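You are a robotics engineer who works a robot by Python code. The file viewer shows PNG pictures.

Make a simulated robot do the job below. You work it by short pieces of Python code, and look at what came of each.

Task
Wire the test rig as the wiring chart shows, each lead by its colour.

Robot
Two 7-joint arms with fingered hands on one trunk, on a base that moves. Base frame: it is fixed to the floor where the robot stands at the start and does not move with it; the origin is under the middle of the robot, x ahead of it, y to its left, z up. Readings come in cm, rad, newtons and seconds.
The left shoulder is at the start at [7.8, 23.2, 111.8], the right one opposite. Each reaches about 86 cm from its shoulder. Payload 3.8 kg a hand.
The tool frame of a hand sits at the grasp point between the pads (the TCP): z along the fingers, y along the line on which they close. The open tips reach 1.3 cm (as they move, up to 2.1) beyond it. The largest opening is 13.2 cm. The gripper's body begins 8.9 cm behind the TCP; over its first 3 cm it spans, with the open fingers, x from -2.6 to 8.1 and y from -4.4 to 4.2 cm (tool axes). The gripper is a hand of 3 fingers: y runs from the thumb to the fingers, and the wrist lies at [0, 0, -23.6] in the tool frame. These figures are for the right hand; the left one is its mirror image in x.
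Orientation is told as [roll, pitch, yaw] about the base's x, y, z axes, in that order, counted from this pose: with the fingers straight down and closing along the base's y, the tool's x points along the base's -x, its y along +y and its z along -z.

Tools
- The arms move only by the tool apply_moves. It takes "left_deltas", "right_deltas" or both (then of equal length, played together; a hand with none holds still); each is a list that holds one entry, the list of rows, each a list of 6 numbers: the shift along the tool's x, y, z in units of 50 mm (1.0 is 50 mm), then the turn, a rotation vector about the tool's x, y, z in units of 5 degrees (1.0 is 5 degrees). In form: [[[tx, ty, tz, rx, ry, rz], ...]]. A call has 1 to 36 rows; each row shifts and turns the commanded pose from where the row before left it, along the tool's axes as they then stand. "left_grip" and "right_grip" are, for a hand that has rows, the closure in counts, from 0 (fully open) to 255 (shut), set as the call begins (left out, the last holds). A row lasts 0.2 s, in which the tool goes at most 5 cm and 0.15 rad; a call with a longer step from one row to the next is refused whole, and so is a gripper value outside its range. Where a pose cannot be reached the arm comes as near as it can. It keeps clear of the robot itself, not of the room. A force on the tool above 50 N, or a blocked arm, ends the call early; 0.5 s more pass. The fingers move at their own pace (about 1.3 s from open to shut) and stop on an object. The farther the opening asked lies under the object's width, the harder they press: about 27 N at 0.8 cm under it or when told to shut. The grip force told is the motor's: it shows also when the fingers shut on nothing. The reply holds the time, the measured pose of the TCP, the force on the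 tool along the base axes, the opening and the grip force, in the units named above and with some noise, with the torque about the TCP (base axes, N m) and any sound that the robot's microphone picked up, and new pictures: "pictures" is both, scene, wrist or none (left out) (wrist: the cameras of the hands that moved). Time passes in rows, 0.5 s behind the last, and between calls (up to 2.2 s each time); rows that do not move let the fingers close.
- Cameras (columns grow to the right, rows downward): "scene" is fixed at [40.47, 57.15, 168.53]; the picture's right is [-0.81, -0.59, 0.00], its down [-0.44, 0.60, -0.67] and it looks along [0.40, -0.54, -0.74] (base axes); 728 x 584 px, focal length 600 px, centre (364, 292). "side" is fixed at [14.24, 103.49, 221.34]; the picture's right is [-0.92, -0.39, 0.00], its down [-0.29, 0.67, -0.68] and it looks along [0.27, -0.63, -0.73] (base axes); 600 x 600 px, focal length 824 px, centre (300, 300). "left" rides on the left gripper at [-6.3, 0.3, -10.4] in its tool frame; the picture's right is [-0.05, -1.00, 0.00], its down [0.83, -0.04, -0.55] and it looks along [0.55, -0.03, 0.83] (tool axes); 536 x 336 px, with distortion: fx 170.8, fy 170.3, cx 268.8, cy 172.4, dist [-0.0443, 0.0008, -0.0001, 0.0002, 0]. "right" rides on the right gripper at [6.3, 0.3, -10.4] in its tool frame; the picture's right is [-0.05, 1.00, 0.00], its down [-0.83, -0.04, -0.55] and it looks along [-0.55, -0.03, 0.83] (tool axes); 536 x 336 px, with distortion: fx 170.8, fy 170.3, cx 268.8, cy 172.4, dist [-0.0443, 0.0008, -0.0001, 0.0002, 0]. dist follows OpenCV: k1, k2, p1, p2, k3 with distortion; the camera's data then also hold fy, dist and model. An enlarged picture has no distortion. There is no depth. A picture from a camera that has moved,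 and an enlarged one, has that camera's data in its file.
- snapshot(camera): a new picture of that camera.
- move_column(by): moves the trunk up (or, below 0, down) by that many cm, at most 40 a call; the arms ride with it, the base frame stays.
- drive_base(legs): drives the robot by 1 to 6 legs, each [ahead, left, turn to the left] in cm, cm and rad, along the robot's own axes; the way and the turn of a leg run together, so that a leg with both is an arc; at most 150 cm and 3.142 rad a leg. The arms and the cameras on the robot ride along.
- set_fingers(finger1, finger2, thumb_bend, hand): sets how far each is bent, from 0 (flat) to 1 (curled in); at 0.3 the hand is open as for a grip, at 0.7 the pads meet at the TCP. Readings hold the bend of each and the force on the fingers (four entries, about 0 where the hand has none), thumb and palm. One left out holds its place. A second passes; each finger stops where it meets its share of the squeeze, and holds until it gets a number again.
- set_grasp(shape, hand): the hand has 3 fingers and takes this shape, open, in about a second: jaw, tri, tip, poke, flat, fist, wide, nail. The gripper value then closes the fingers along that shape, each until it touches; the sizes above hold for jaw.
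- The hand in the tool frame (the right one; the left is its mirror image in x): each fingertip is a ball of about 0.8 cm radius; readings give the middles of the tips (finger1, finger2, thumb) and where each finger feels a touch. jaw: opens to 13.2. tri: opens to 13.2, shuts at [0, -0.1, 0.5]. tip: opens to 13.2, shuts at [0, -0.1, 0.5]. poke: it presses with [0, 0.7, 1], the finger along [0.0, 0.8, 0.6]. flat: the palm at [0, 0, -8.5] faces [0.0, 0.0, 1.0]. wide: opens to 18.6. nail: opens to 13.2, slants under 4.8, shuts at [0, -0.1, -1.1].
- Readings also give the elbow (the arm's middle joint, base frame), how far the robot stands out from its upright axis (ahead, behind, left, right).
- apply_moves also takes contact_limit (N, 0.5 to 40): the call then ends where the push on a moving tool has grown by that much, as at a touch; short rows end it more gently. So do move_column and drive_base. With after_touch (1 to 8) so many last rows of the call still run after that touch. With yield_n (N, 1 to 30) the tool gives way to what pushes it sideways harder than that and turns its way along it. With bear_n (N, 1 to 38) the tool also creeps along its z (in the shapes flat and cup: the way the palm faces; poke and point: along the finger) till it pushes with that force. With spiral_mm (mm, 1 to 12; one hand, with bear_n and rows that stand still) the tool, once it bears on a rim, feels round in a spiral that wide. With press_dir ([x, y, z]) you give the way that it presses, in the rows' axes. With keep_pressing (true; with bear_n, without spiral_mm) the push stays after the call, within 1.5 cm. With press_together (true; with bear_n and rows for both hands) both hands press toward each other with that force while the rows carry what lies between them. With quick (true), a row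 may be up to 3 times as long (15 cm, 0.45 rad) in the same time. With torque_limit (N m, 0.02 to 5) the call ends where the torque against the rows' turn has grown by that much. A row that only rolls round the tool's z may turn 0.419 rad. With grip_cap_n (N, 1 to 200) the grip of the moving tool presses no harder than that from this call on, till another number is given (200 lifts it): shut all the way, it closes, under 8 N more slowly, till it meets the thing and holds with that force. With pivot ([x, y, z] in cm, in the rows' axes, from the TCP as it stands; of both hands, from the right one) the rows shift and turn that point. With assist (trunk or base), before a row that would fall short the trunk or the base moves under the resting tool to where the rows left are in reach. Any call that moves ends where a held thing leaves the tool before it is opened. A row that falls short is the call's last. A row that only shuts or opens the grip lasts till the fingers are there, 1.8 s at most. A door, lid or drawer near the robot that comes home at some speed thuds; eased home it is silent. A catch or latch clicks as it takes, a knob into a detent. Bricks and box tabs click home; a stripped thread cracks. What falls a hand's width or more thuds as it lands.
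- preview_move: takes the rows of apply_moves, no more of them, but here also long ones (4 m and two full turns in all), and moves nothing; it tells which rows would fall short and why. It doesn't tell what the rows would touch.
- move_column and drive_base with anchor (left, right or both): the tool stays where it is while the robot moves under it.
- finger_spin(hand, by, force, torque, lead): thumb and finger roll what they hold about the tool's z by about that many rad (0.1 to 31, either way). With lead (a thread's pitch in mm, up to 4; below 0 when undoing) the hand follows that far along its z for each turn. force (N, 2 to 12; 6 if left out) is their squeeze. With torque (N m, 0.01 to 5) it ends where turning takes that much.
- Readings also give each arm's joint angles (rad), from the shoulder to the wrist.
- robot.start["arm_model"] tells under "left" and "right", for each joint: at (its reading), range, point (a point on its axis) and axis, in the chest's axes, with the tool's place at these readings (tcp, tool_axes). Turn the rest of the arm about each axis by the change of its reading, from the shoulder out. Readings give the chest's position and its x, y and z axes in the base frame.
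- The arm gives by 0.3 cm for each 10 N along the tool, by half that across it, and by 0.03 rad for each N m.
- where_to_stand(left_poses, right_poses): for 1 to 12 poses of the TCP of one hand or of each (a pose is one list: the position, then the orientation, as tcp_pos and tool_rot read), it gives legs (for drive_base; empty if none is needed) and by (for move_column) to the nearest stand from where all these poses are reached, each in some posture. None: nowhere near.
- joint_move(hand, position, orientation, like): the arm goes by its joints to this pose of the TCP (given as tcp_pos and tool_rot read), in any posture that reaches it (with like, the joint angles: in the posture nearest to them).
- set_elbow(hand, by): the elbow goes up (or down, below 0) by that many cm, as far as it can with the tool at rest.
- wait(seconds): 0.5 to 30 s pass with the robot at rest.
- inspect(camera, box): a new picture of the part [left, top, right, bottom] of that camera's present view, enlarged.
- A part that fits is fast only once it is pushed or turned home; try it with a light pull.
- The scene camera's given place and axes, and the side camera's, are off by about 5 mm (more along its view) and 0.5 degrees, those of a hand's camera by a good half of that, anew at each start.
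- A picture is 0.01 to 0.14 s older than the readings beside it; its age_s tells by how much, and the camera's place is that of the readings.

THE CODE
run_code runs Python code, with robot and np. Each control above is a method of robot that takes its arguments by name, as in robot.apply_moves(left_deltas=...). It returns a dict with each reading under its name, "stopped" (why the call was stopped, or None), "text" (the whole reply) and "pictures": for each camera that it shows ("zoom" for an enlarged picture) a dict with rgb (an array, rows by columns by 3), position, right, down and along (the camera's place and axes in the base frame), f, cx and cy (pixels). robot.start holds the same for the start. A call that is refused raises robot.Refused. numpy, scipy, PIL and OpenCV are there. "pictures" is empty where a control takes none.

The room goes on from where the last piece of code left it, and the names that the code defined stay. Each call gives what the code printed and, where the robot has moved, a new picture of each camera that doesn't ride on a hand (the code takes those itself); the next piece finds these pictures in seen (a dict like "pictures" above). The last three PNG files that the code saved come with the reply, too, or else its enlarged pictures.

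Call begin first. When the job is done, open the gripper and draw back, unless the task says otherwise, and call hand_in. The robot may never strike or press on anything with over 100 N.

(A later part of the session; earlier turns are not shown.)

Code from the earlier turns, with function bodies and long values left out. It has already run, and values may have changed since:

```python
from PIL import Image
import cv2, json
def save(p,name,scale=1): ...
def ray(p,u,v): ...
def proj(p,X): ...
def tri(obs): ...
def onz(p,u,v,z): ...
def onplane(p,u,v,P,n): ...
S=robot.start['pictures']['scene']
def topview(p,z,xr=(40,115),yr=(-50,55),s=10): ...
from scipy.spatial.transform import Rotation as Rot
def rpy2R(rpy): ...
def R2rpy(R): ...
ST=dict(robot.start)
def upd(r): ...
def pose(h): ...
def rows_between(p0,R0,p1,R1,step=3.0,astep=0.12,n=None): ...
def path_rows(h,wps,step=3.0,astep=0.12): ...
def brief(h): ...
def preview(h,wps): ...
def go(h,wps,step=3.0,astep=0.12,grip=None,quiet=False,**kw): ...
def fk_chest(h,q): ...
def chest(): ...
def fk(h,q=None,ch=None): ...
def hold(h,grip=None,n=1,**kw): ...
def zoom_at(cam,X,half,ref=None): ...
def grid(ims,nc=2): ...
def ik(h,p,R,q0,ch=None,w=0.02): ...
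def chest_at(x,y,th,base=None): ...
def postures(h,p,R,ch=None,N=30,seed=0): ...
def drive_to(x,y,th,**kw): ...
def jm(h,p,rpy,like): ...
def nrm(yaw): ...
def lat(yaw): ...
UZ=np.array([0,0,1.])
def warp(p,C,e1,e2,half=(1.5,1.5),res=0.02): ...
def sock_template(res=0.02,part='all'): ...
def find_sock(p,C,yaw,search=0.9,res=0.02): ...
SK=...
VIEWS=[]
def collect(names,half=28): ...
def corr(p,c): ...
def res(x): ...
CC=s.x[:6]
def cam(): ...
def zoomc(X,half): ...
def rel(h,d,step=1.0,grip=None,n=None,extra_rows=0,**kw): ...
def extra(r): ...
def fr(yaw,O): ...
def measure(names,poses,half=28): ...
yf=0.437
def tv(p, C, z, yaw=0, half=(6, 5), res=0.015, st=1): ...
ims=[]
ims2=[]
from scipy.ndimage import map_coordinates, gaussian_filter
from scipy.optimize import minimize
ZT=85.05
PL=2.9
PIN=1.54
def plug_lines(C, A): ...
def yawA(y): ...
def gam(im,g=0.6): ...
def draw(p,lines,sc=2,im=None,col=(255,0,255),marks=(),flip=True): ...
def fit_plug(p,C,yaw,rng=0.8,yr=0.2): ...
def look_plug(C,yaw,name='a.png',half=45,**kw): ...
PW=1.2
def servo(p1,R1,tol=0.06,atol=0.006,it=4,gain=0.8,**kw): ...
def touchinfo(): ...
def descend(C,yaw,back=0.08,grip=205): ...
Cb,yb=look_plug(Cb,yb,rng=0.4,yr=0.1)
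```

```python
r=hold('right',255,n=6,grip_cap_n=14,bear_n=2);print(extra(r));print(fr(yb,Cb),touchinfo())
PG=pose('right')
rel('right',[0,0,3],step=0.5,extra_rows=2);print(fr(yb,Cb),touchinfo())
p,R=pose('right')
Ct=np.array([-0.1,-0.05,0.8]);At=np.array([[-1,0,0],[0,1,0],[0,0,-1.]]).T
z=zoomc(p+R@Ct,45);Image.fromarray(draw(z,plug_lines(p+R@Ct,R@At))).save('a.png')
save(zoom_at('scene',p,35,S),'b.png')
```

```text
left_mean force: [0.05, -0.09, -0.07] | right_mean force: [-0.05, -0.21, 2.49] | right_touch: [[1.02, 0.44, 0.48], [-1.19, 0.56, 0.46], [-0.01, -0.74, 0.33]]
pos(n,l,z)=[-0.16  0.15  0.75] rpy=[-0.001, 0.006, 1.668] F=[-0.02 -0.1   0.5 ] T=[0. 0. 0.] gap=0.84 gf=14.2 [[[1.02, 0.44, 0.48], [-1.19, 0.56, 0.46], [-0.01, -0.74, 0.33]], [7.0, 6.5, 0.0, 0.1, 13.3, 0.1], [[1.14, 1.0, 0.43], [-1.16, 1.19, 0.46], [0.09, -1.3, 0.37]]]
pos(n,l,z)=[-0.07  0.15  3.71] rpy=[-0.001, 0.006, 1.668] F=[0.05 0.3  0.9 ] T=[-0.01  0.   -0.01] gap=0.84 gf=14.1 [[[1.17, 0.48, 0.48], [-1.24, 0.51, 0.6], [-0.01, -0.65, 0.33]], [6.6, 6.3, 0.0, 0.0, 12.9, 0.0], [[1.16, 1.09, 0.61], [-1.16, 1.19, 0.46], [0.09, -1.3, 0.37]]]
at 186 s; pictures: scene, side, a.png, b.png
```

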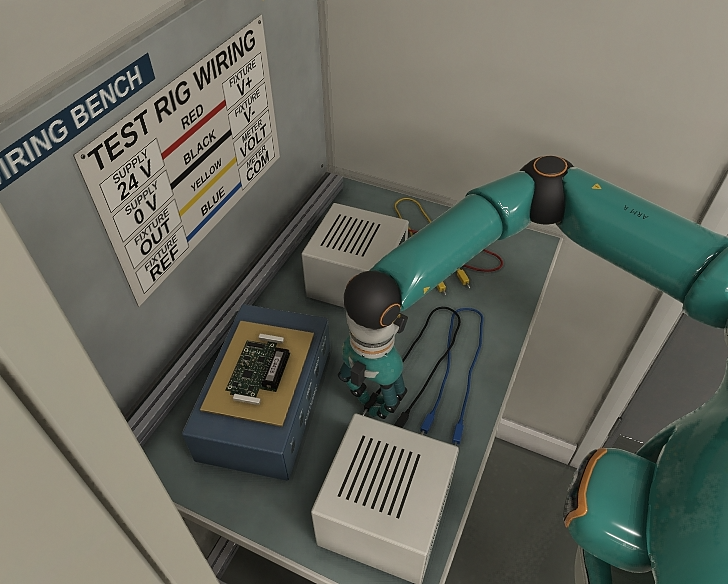

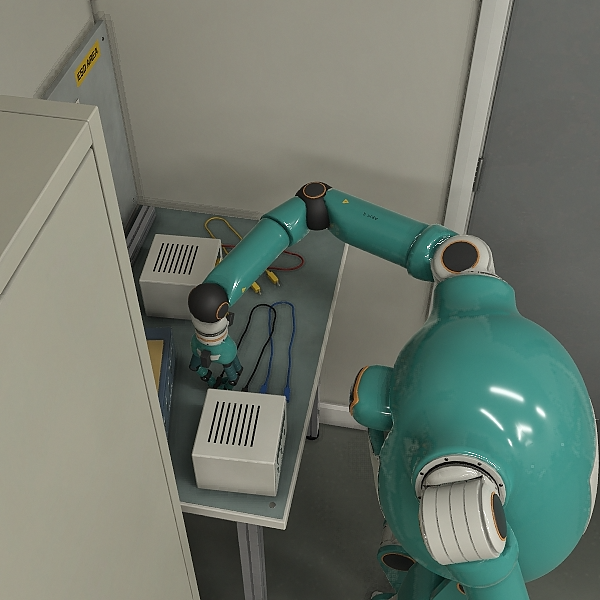

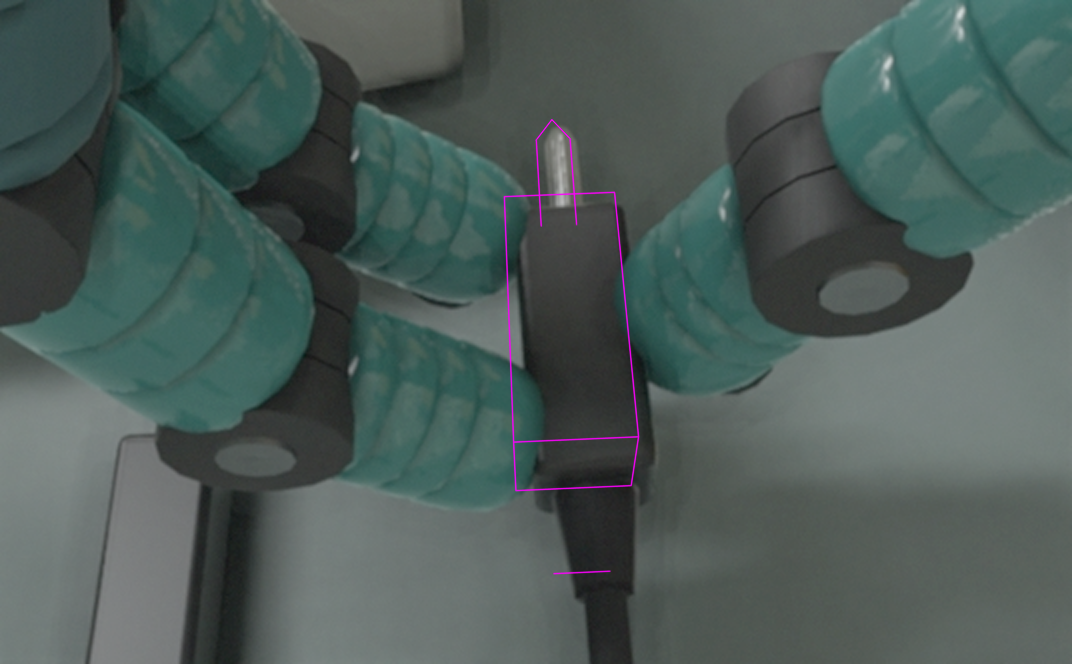

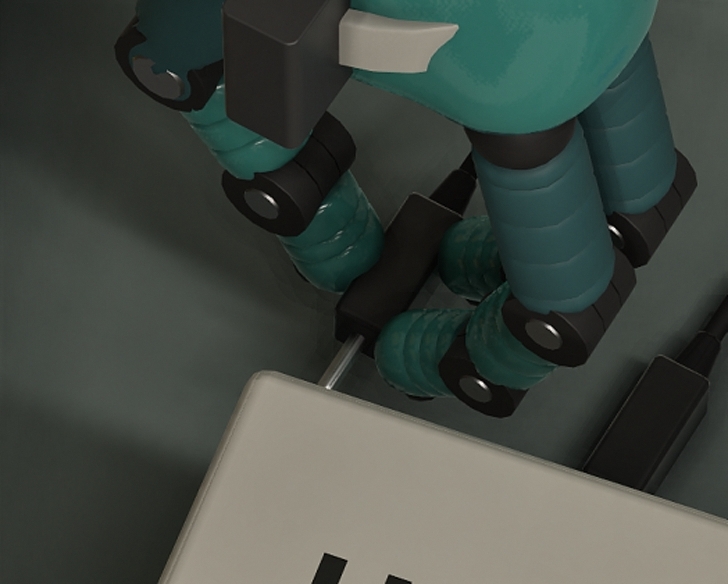

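```python
RF=rpy2R([0,0,yf])
go('right',[([70.5,14.5,92],None),([70.5,14.5,92],RF),([72.5,16,91],RF)],step=1.5,astep=0.08)
upd(robot.wait(seconds=1));print(touchinfo())
p,R=pose('right')
zh=zoomc(p+R@Ct,45);Image.fromarray(draw(zh,plug_lines(p+R@Ct,R@At),flip=False)).save('a.png')
zs=zoom_at('scene',p,30,S);Image.fromarray(draw(zs,plug_lines(p+R@Ct,R@At),sc=1.5,flip=False)).save('b.png')
```

```text
right p=[72.46 16.02 91.04] rpy=[0.004, 0.001, 0.439] F=[-0.7, -0.5, 0.1] T=[0.02, -0.02, -0.01] gap=0.8 gf=14.3 elbow=[59.51, -10.97, 117.12] q=[1.51, 0.87, -1.26, 1.57, -1.61, 1.49, 2.35]
right_touch: [[1.11, 0.54, 0.47], [-1.14, 0.47, 0.43], [-0.01, -0.7, 0.41]]
[[[1.08, 0.51, 0.47], [-1.18, 0.52, 0.54], [-0.07, -0.65, 0.39]], [5.7, 6.2, 0.0, 0.0, 12.0, 0.1], [[1.23, 1.04, 0.47], [-1.16, 1.19, 0.46], [0.09, -1.3, 0.37]]]
at 192 s; pictures: scene, side, a.png, b.png
```

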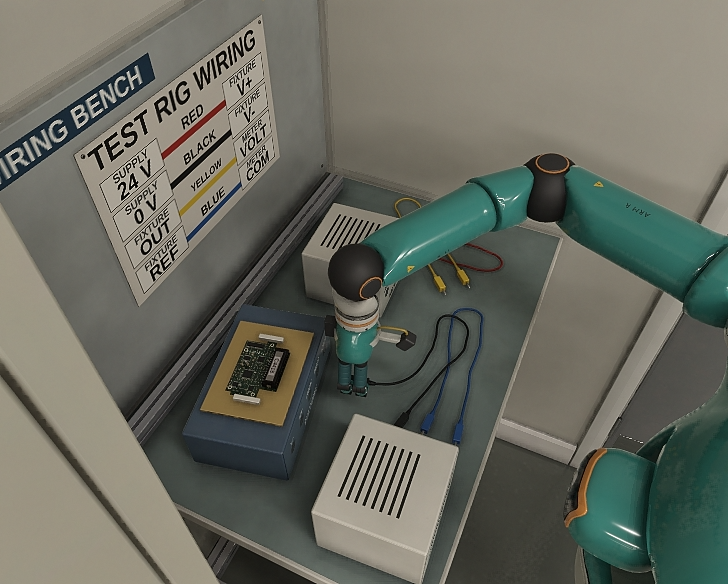

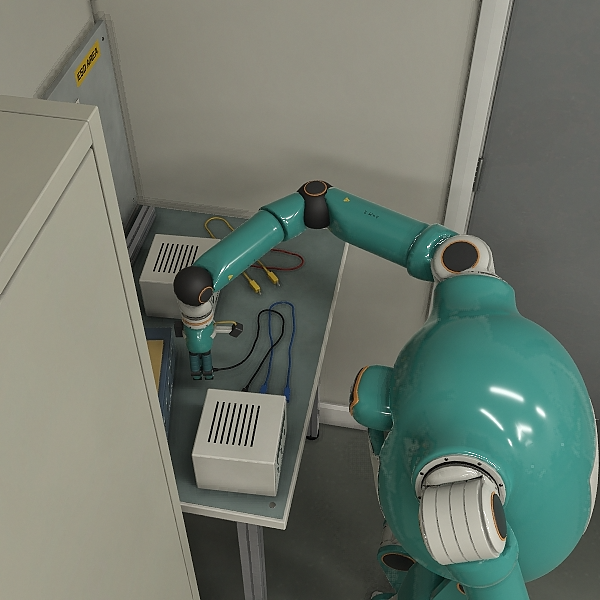

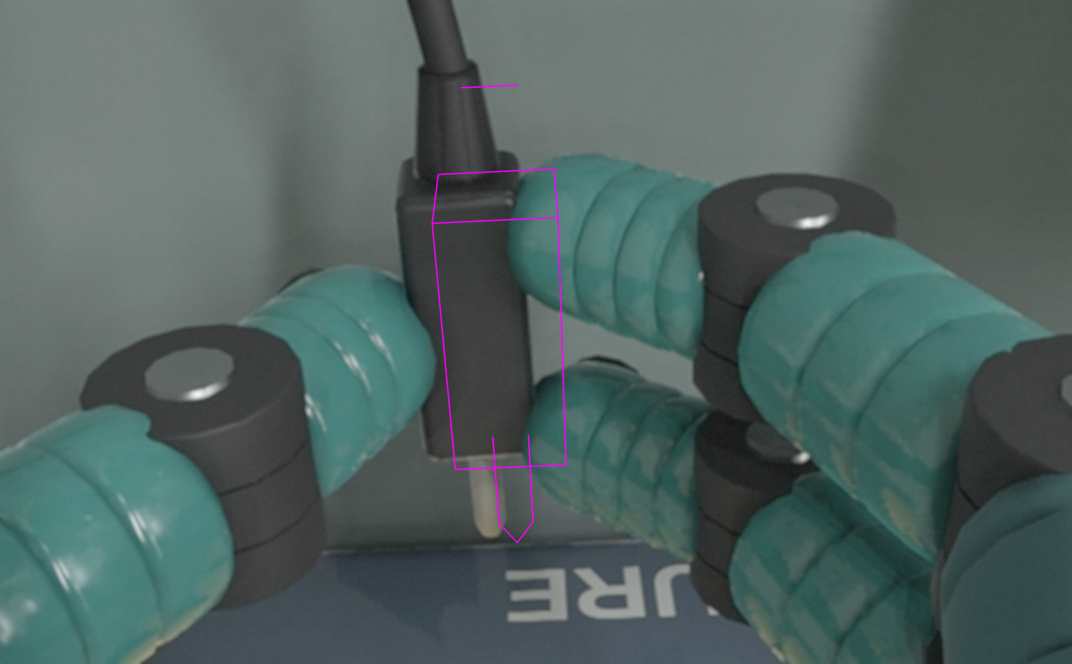

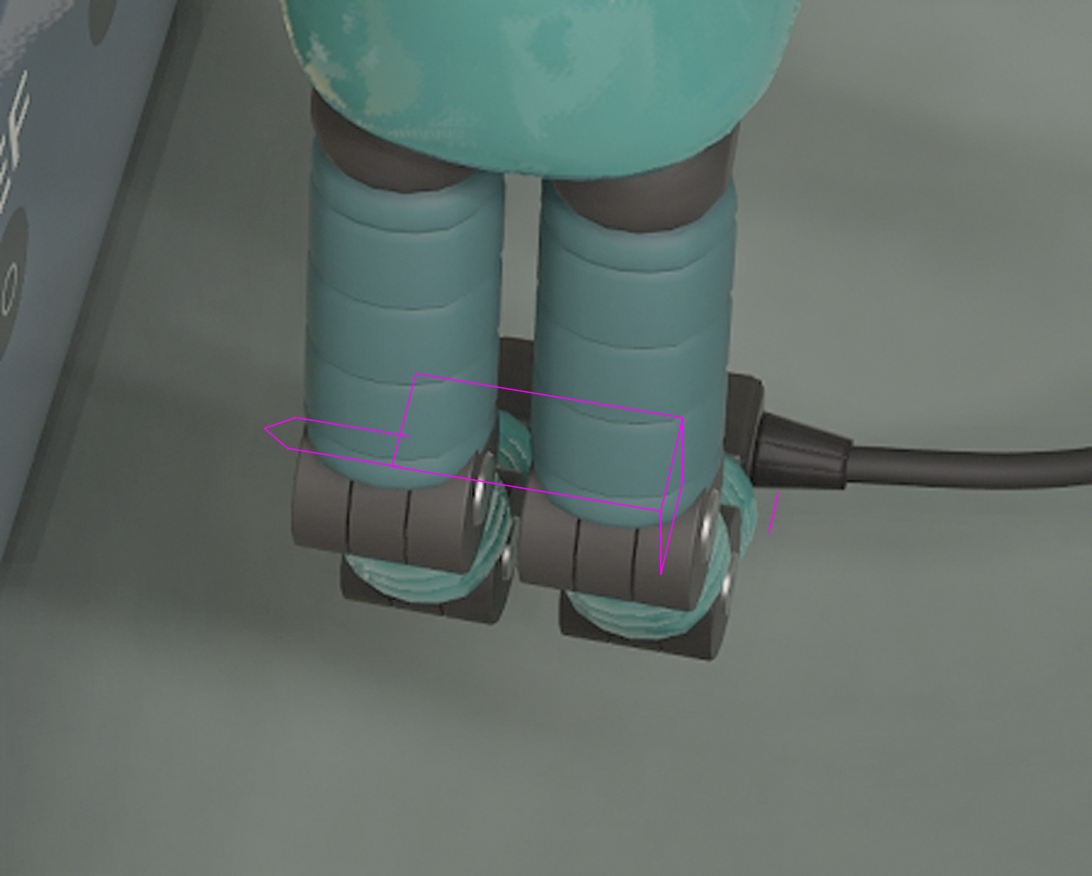

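```python
def step(d,yaw,n=2,still=1,**kw):
    d=np.array(d,float);return rel('right',nrm(yaw)*d[0]+lat(yaw)*d[1]+UZ*d[2],n=n,extra_rows=still,**kw)
B=np.stack([nrm(yf),lat(yf),UZ])
O=pose('right')[0]
for d in [(0,0,0),(0,.1,0),(0,.1,0),(0,.1,0),(0,-.1,0),(0,-.1,0),(0,-.1,0),(0,0,.1),(0,0,.1),(0,0,.1),(0,0,-.1),(0,0,-.1),(0,0,-.1),(.2,0,0),(.2,0,0),(.2,0,0),(-.2,0,0),(-.2,0,0)]:
    step(d,yf)
    X2,s1,s2,_,w=find_sock(zoomc(SK['REF'][0],30),*SK['REF'])
    print(d,B@(pose('right')[0]-O),np.round(ST['right_tool_rot'],3).tolist(),'sock',B@(X2-SK['REF'][0]),round(s2,2),ST['chest position'])
```

```text
(0, 0, 0) [0. 0. 0.] [0.004, -0.001, 0.439] sock [ 0.   -0.25 -0.03] 0.94 [19.21, 19.54, 117.44]
(0, 0.1, 0) [-0.05 -0.04  0.01] [0.004, -0.001, 0.439] sock [ 0.   -0.08 -0.09] 0.94 [19.21, 19.53, 117.44]
(0, 0.1, 0) [-0.14  0.05 -0.07] [0.004, -0.001, 0.439] sock [-0.   -0.07 -0.01] 0.94 [19.21, 19.54, 117.44]
(0, 0.1, 0) [0.02 0.1  0.  ] [0.004, -0.001, 0.439] sock [-0.   -0.07  0.03] 0.94 [19.21, 19.54, 117.44]
(0, -0.1, 0) [ 0.13  0.13 -0.06] [0.004, -0.001, 0.439] sock [ 0.   -0.01  0.11] 0.94 [19.21, 19.54, 117.44]
(0, -0.1, 0) [0.02 0.   0.08] [0.004, -0.001, 0.439] sock [ 0.   -0.02 -0.01] 0.94 [19.21, 19.54, 117.44]
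(0, -0.1, 0) [-0.13  0.01  0.09] [0.004, -0.001, 0.439] sock [0.   0.03 0.02] 0.94 [19.21, 19.53, 117.44]
(0, 0, 0.1) [-0.02 -0.1   0.06] [0.004, -0.001, 0.439] sock [-0.    0.02  0.07] 0.94 [19.21, 19.54, 117.44]
(0, 0, 0.1) [-0.14 -0.14  0.17] [0.004, -0.001, 0.439] sock [0.   0.06 0.16] 0.94 [19.21, 19.54, 117.44]
(0, 0, 0.1) [-0.11 -0.09  0.35] [0.004, -0.001, 0.439] sock [-0.   -0.05 -0.08] 0.94 [19.21, 19.54, 117.44]
(0, 0, -0.1) [-0.14 -0.11  0.3 ] [0.004, -0.001, 0.439] sock [ 0.   -0.15 -0.09] 0.94 [19.22, 19.53, 117.44]
(0, 0, -0.1) [-0.06 -0.16  0.13] [0.004, -0.001, 0.439] sock [-0.    0.01 -0.03] 0.94 [19.22, 19.53, 117.44]
(0, 0, -0.1) [-0.15 -0.11  0.07] [0.004, -0.001, 0.439] sock [-0.   -0.05 -0.15] 0.94 [19.2, 19.53, 117.45]
(0.2, 0, 0) [ 0.13 -0.09 -0.02] [0.004, 0.001, 0.439] sock [ 0.   -0.16 -0.17] 0.94 [19.21, 19.54, 117.45]
(0.2, 0, 0) [ 0.41 -0.18  0.1 ] [0.004, 0.001, 0.439] sock [ 0.   -0.15 -0.2 ] 0.94 [19.2, 19.53, 117.45]
(0.2, 0, 0) [ 0.62 -0.11  0.07] [0.004, 0.001, 0.439] sock [0.   0.05 0.05] 0.94 [19.2, 19.53, 117.45]
(-0.2, 0, 0) [ 0.39  0.1  -0.05] [0.004, -0.001, 0.439] sock [ 0.   -0.12 -0.17] 0.94 [19.2, 19.53, 117.45]
(-0.2, 0, 0) [ 0.12 -0.11 -0.09] [0.004, -0.001, 0.439] sock [-0.   -0.18 -0.05] 0.94 [19.2, 19.53, 117.45]
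at 210 s; pictures: scene, side, 374_zoom.png, 377_zoom.png, 380_zoom.png
```

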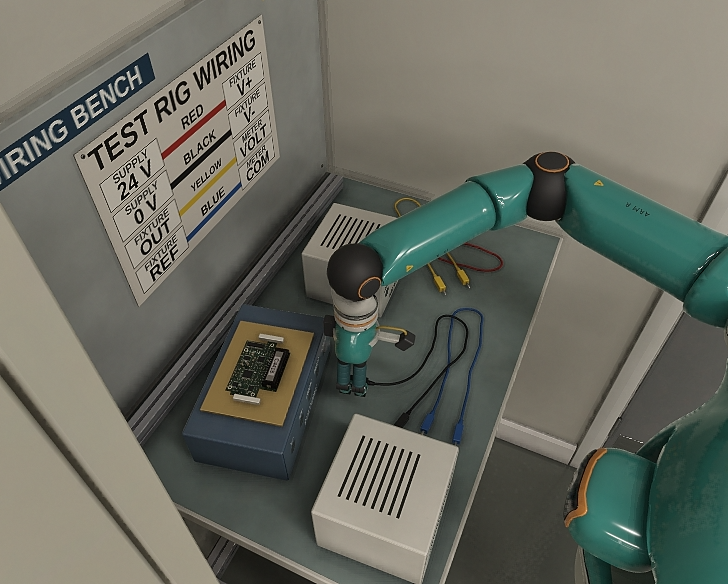

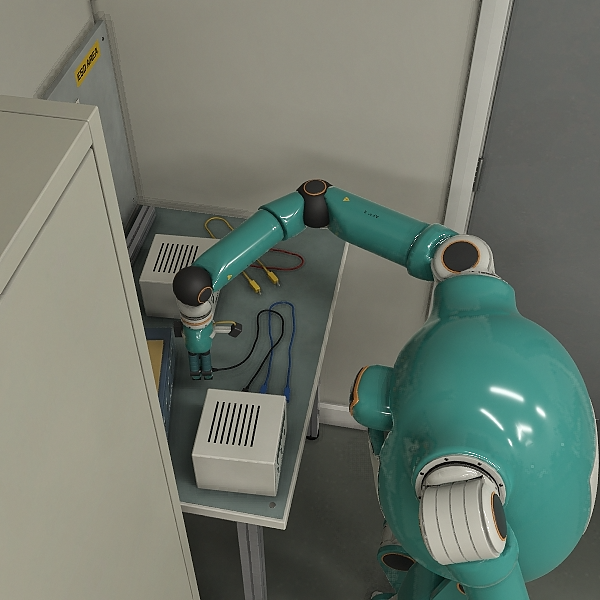

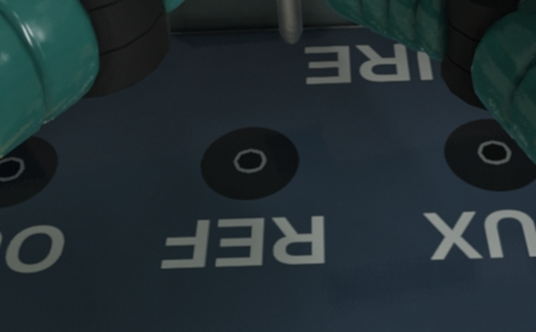

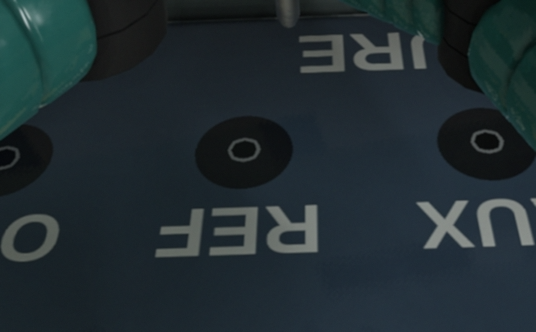

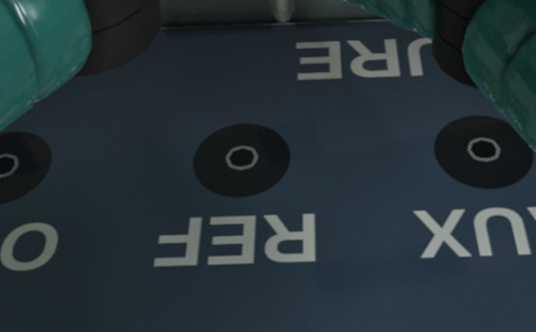

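```python
ts=[];Rs=[]
for (p,R),P,out in VIEWS:
    ts.append(R.T@(P['position']-p));Rs.append(Rot.from_matrix(R.T@np.stack([P['right'],P['down'],P['along']],1)))
print(np.mean(ts,0),np.std(ts,0));Rm=Rot.concatenate(Rs).mean().as_matrix();print(np.round(Rm.T,4).tolist(),np.std([(r*Rot.from_matrix(Rm).inv()).as_rotvec() for r in Rs],0)*1000)
TC=np.mean(ts,0)*0.5+0.5*np.array([6.3,0.3,-10.4])+Rm@CC[:3];RC=Rm@Rot.from_rotvec(CC[3:]).as_matrix();print(TC)
EST=list(pose('right'))
def place(z,p,R):
    q=dict(z);q['position']=p+R@TC;A=R@RC;q['right'],q['down'],q['along']=A[:,0],A[:,1],A[:,2];return q
FULL=robot.snapshot(camera='right')['pictures']['right']
def zt(X,half):
    p,R=EST;return place(zoom_at('right',X,half,place(FULL,p,R)),p,R)
def blend(k=0.3):
    p,R=pose('right')
    if np.linalg.norm(p-EST[0])>0.6 or np.linalg.norm(Rot.from_matrix(EST[1].T@R).as_rotvec())>0.03:k=1
    EST[0]=EST[0]+k*(p-EST[0]);EST[1]=EST[1]@Rot.from_rotvec(max(k,0.6)*Rot.from_matrix(EST[1].T@R).as_rotvec()).as_matrix()
def mv(wps,step=2.0,astep=0.1,grip=None,still=1,k=0.3,**kw):
    p,R=EST;rows=[]
    for p1,R1 in wps:
        p1=p if p1 is None else np.array(p1,float);R1=R if R1 is None else R1
        rows+=rows_between(p,R,p1,R1,step,astep);p,R=p1,R1
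    rows+=[[0.]*6]*still
    for i in range(0,len(rows),36):
        a=dict(right_deltas=[rows[i:i+36]])
        if grip is not None:a['right_grip']=int(grip)
        r=upd(robot.apply_moves(**a,**kw))
        if r['stopped'] or 'out of reach' in r['text']:
            if 'contact_limit' not in kw or 'out of reach' in r['text']: print('STOP',r['stopped'],extra(r))
            if r['stopped']:break
    if r['stopped']: EST[0],EST[1]=pose('right')
    else: EST[0],EST[1]=p,R;blend(k)
    return r
def dmv(d,yaw,**kw): return mv([(EST[0]+yawA(yaw)@np.array(d,float),None)],**kw)
def toolview(name='a.png',zc=0.78):
    # top-down warp of the held plug in the tool frame, forward is up
    p,R=EST;z=place(zt(p+R@[0,0,zc],45),np.zeros(3),np.eye(3))
    ims=[]
    for zz in (zc,zc-PW/2):
        w=gam(warp(z,[0,0,zz],np.array([0,-1.,0]),np.array([1.,0,0]),(1.5,4),0.01));ov=w.copy()
        for k in np.arange(-1.5,1.6,.5):u=int(150+100*k);cv2.line(ov,(u,0),(u,800),(255,255,0) if k==0 else (255,255,255),1)
        for k in np.arange(-4,4.1,.5):v=int(400+100*k);cv2.line(ov,(0,v),(300,v),(255,255,0) if k==0 else (255,255,255),1)
        ims.append(cv2.addWeighted(ov,.3,w,.7,0))
    Image.fromarray(np.hstack(ims)).save(name);return z
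for i in range(4): mv([(None,RF)],k=0.4)
zT=toolview()
```

```text
[  6.29   0.33 -10.41] [0.08 0.1  0.07]
[[-0.0517, 0.9987, 0.0003], [-0.8305, -0.0428, -0.5553], [-0.5546, -0.0289, 0.8316]] [1.43 1.14 1.35]
[  6.25   0.52 -10.68]
at 215 s; pictures: scene, side, a.png
```

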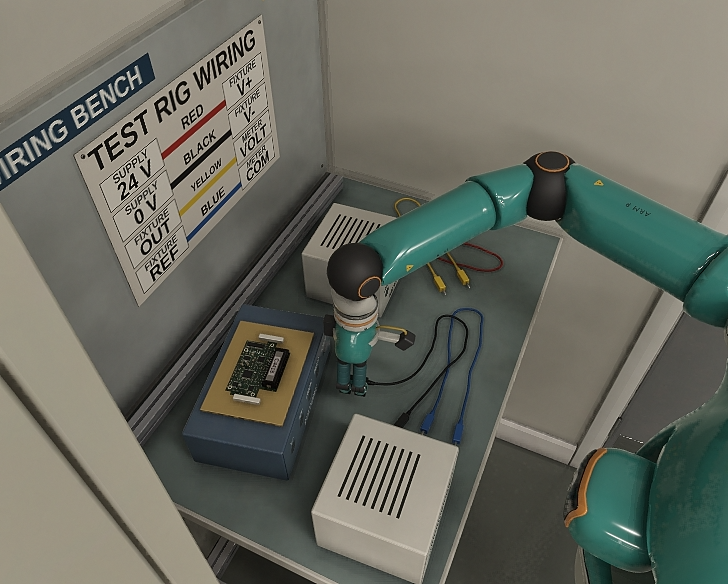

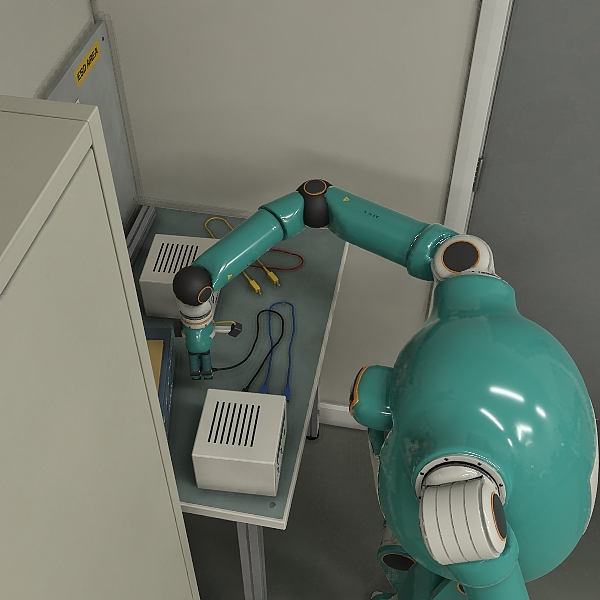

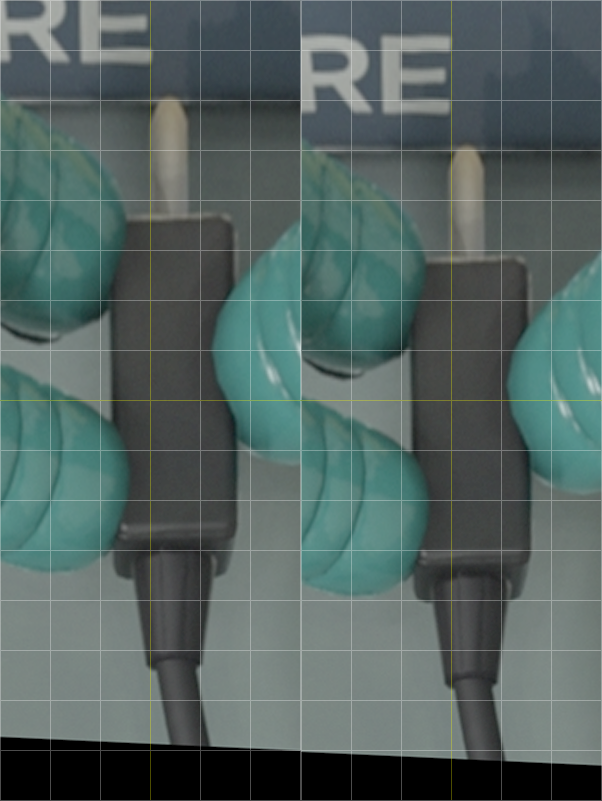

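```python
PL=3.0;PIN=1.6
mv([([EST[0][0],EST[0][1],87.0],None)],step=1)
r=dmv([0,0,-1.0],yf,step=0.08,still=0,contact_limit=2.0);print(bool(r['stopped']),EST[0])
hold('right',205,n=4);upd(robot.wait(seconds=1))
def look_plug(C,yaw,name='a.png',half=45,**kw):
    upd(robot.wait(seconds=0.5));z=zt(C,half);Cn,yn,s=fit_plug(z,C,yaw,**kw)
    Image.fromarray(draw(z,plug_lines(Cn,yawA(yn)))).save(name);print('plug',Cn,round(yn,3),'score',round(s,1),'in tool',EST[1].T@(Cn-EST[0]));return Cn,yn
Cb=EST[0]+EST[1]@[0.07,-0.2,0.78]
dmv([0,0,0.7],yf,step=0.3)
Cb,yb=look_plug(Cb,yf,rng=0.4,yr=0.15)
```

```text
True [72.7  16.07 86.44]
plug [72.84 15.79 85.65] 0.641 score 15.1 in tool [-0.02 -0.29  1.44]
at 225 s; pictures: scene, side, a.png
```

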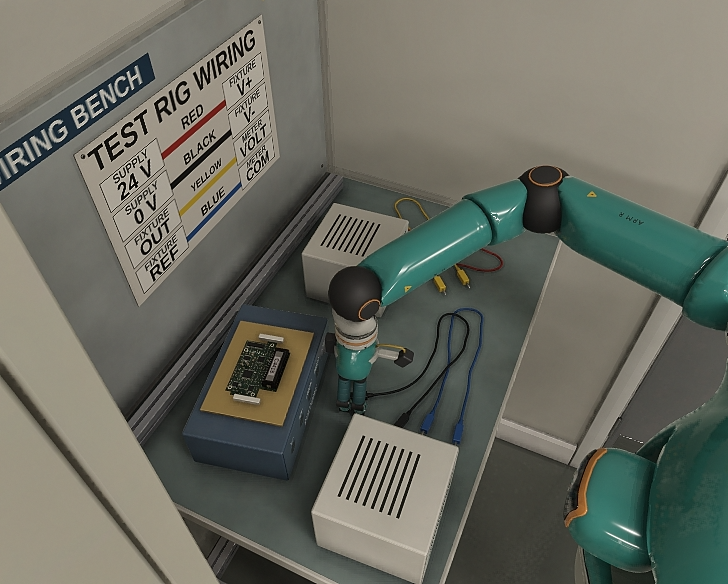

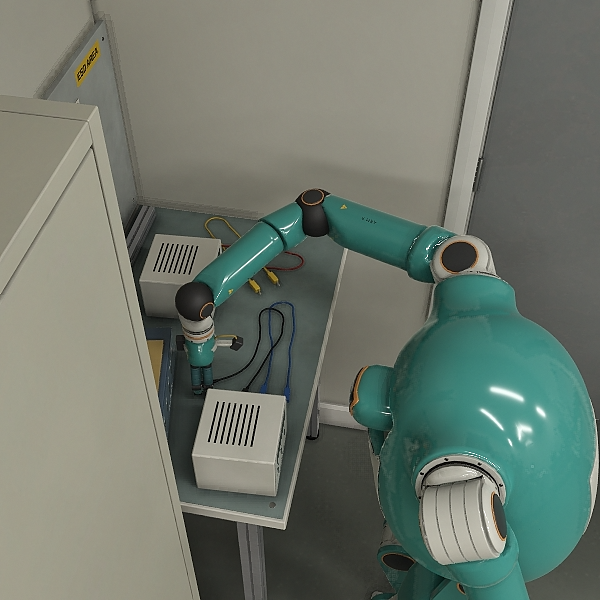

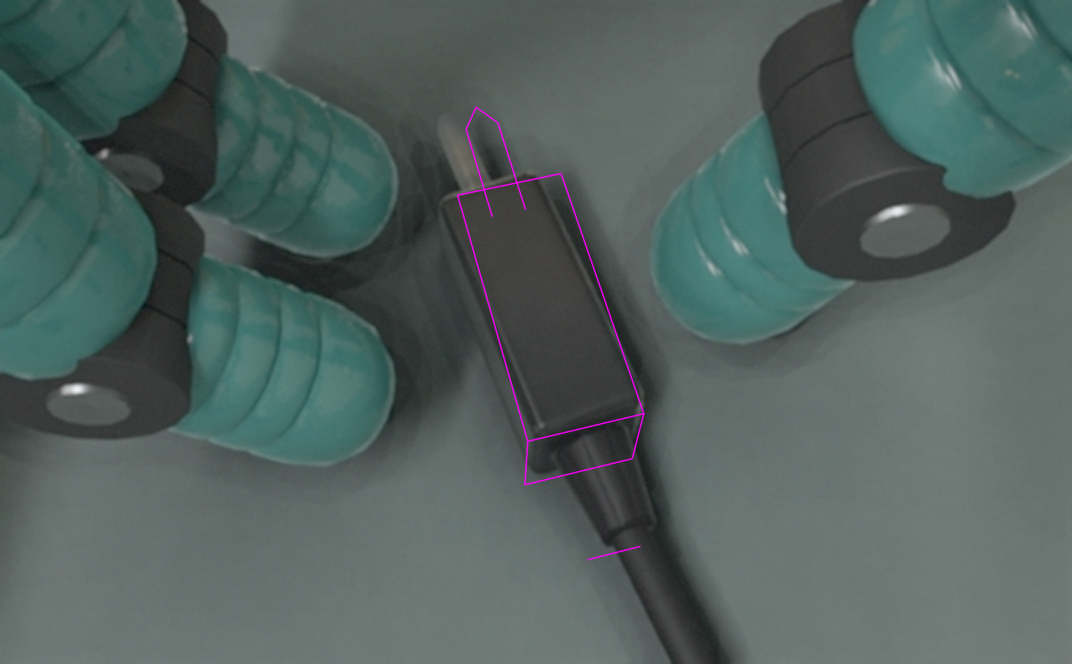

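```python
dmv([0,0,1.5],yf,step=0.5)
Cb,yb=look_plug(Cb,0.72,rng=0.4,yr=0.1)
def descend(C,yaw,back=1.0,grip=205,refit=True):
    R=rpy2R([0,0,yaw]);T=C-nrm(yaw)*back+lat(yaw)*0.18
    mv([([T[0],T[1],max(EST[0][2],88.3)],R),([T[0],T[1],88.3],R)],step=1.5,astep=0.08,grip=grip,still=2)
    if refit:
        C,yaw=look_plug(C,yaw,rng=0.4,yr=0.1)
        R=rpy2R([0,0,yaw]);T=C-nrm(yaw)*back+lat(yaw)*0.18
    mv([([T[0],T[1],88.0],R),([T[0],T[1],86.9],R)],step=0.5,still=2,k=0)
    p0=EST[0].copy()
    r=dmv([0,0,-1.0],yaw,step=0.08,still=0,contact_limit=2.0);EST[0][:2]=p0[:2];print('touch',bool(r['stopped']),EST[0],r.get('right_touch'))
    return C,yaw
def pinch(cap=14):
    r=hold('right',255,n=6,grip_cap_n=cap,bear_n=2);z=pose('right')[0][2];print(touchinfo(),ST['right_finger_gap'],'z',z)
    EST[0][2]=z
Cb,yb=descend(Cb,yb)
pinch(14)
dmv([0,0,3],yb,step=0.5,still=2);print(touchinfo())
zT=toolview('b.png')
```

```text
plug [72.87 15.72 85.65] 0.73 score 16.5 in tool [-0.03 -0.33  2.93]
plug [72.92 15.59 85.65] 0.734 score 13.5 in tool [-0.91 -0.32  2.67]
touch True [72.05 15.05 86.48] None
[[[1.09, 0.33, 0.71], [-1.19, 0.71, 0.64], [-0.04, -0.6, 0.39]], [5.3, 7.6, 0.1, 0.0, 13.2, 0.0], [[1.2, 0.78, 0.56], [-1.15, 1.28, 0.57], [-0.07, -1.23, 0.35]]] 0.56 z 86.51
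[[None, [-1.04, 0.76, 0.4], [-0.14, -0.27, 0.41]], [0.0, 9.6, 0.1, 0.1, 10.7, 0.1], [[1.21, 0.16, 0.13], [-1.17, 1.23, 0.46], [0.02, -0.76, 0.26]]]
at 236 s; pictures: scene, side, a.png, b.png
```

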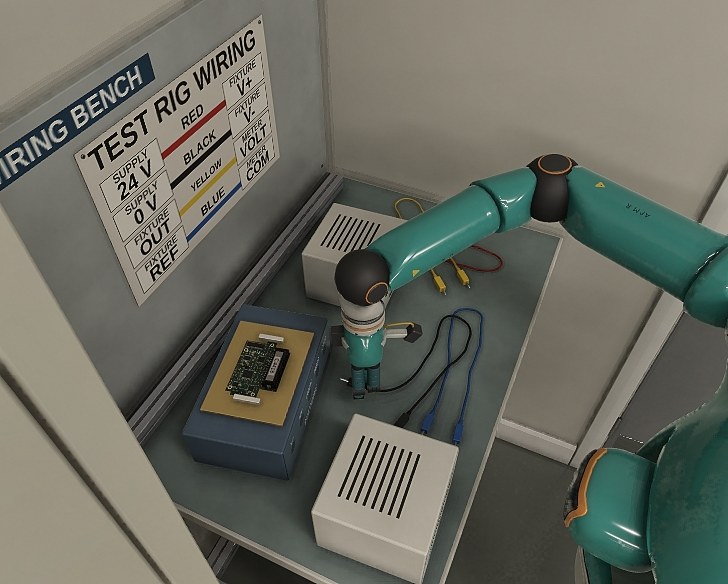

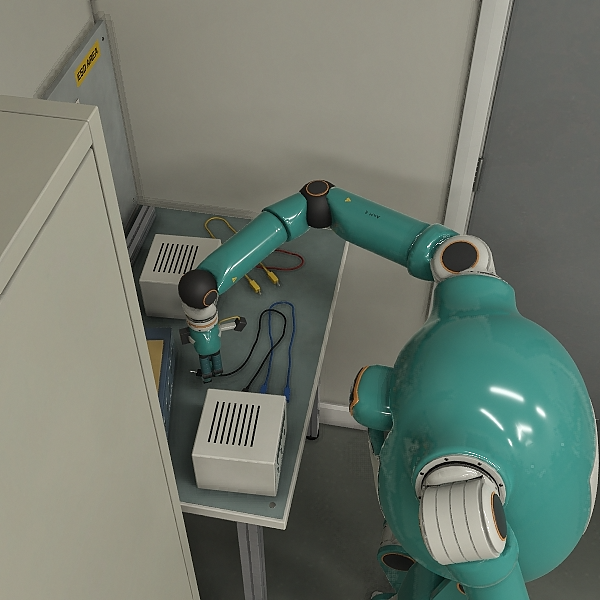

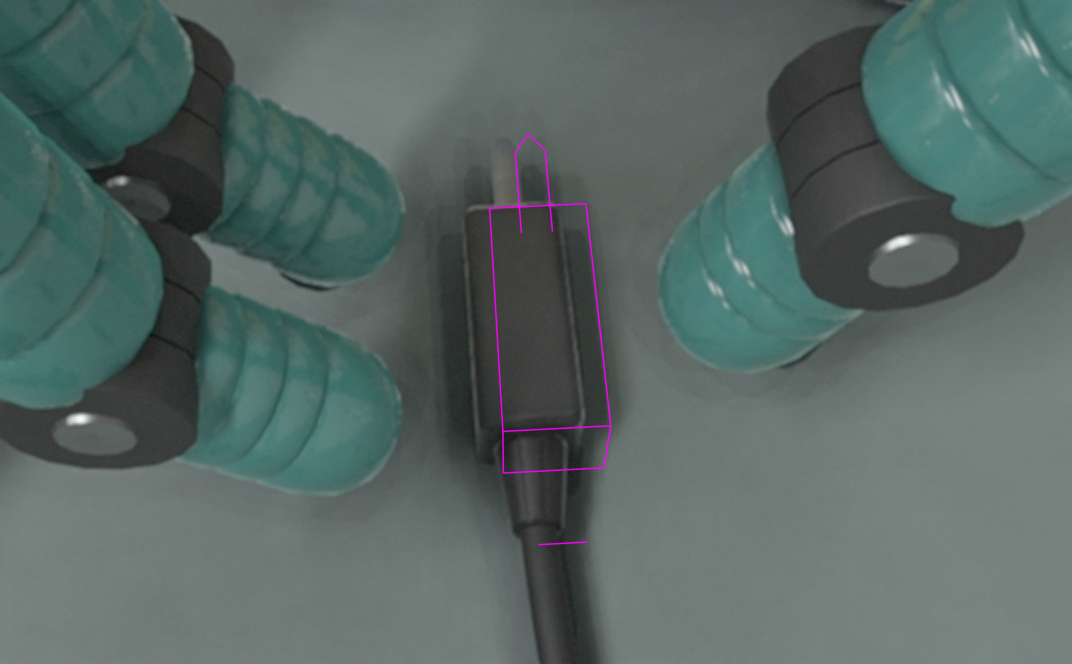

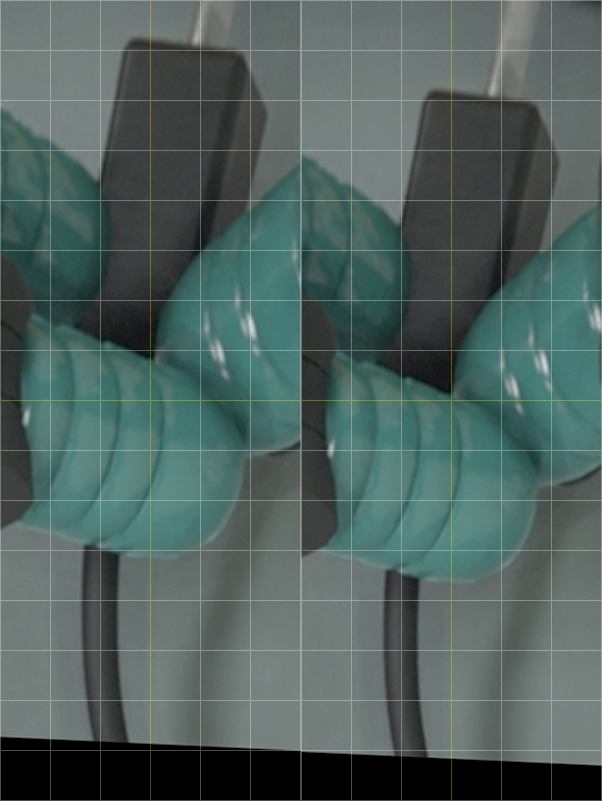

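```python
r=dmv([0,0,-3.0],yb,step=0.15,still=0,contact_limit=1.5);print(bool(r['stopped']),EST[0])
hold('right',195,n=4);upd(robot.wait(seconds=1))
dmv([0,0,2.5],yb,step=0.5)
Cb,yb=look_plug(Cb,0.72,rng=1.2,yr=0.3)
```

```text
True [71.95 14.98 86.83]
plug [72.68 16.16 85.65] 0.874 score 17.0 in tool [-1.34  0.37  3.7 ]
at 244 s; pictures: scene, side, a.png
```

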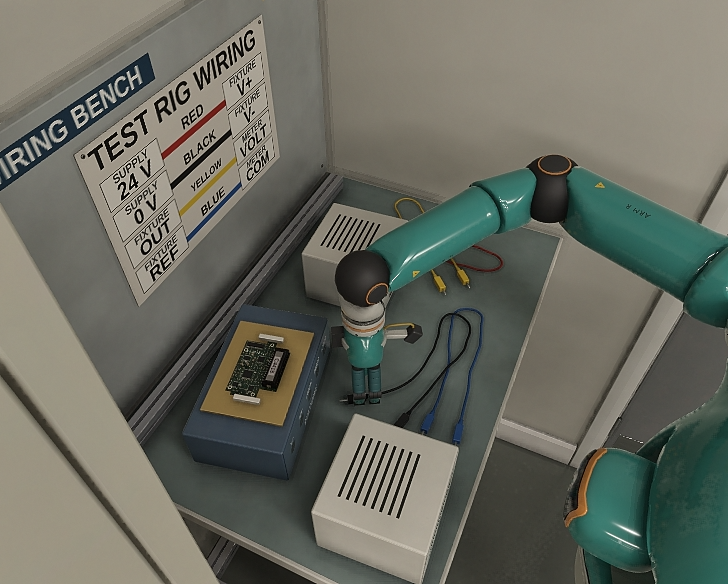

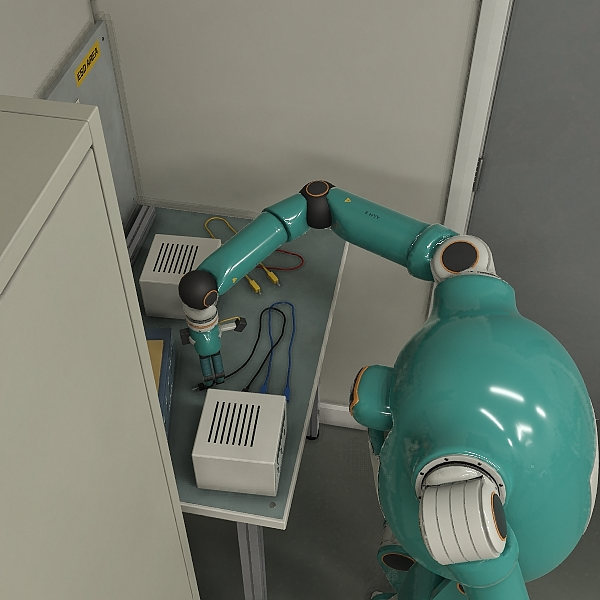

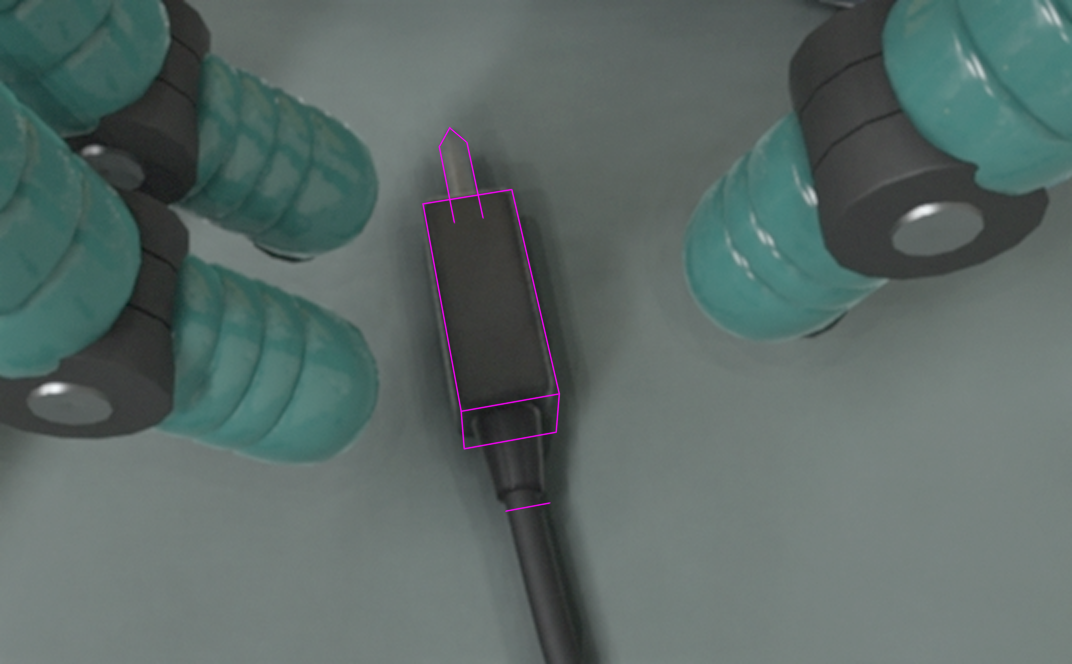

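```python
def descend(C,yaw,back=0.4,grip=205,refit=True):
    R=rpy2R([0,0,yaw]);T=C-nrm(yaw)*back+lat(yaw)*0.18
    mv([([T[0],T[1],max(EST[0][2],88.3)],R),([T[0],T[1],87.6],R)],step=1.0,astep=0.08,grip=grip,still=2)
    if refit:
        C,yaw=look_plug(C,yaw,rng=0.16,yr=0.05)
        R=rpy2R([0,0,yaw]);T=C-nrm(yaw)*back+lat(yaw)*0.18
    mv([([T[0],T[1],87.4],R),([T[0],T[1],86.9],R)],step=0.5,still=2,k=0)
    p0=EST[0].copy()
    r=dmv([0,0,-1.0],yaw,step=0.08,still=0,contact_limit=2.0);EST[0][:2]=p0[:2];print('touch',bool(r['stopped']),EST[0],r.get('right_touch'))
    return C,yaw
Cb,yb=descend(Cb,yb,back=0.4)
pinch(14)
dmv([0,0,3],yb,step=0.5,still=2);print(touchinfo())
zT=toolview('b.png')
```

```text
plug [72.7  16.17 85.65] 0.862 score 11.7 in tool [-0.38 -0.19  1.98]
touch True [72.3  15.98 86.43] [[1.13, 1.96, 1.49], None, None]
[[[1.09, 0.66, 0.75], [-1.21, 0.6, 0.36], [-0.01, -0.64, 0.35]], [10.3, 6.6, 0.0, 0.0, 14.5, 0.0], [[1.23, 1.15, 0.5], [-1.18, 1.23, 0.56], [0.02, -1.19, 0.44]]] 0.78 z 86.39
[[[1.07, 0.61, 0.48], [-1.13, 0.62, 0.47], [0.02, -0.56, 0.41]], [7.8, 6.6, 0.0, 0.1, 14.5, 0.1], [[1.23, 1.15, 0.5], [-1.18, 1.23, 0.56], [0.02, -1.19, 0.44]]]
at 253 s; pictures: scene, side, a.png, b.png
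```

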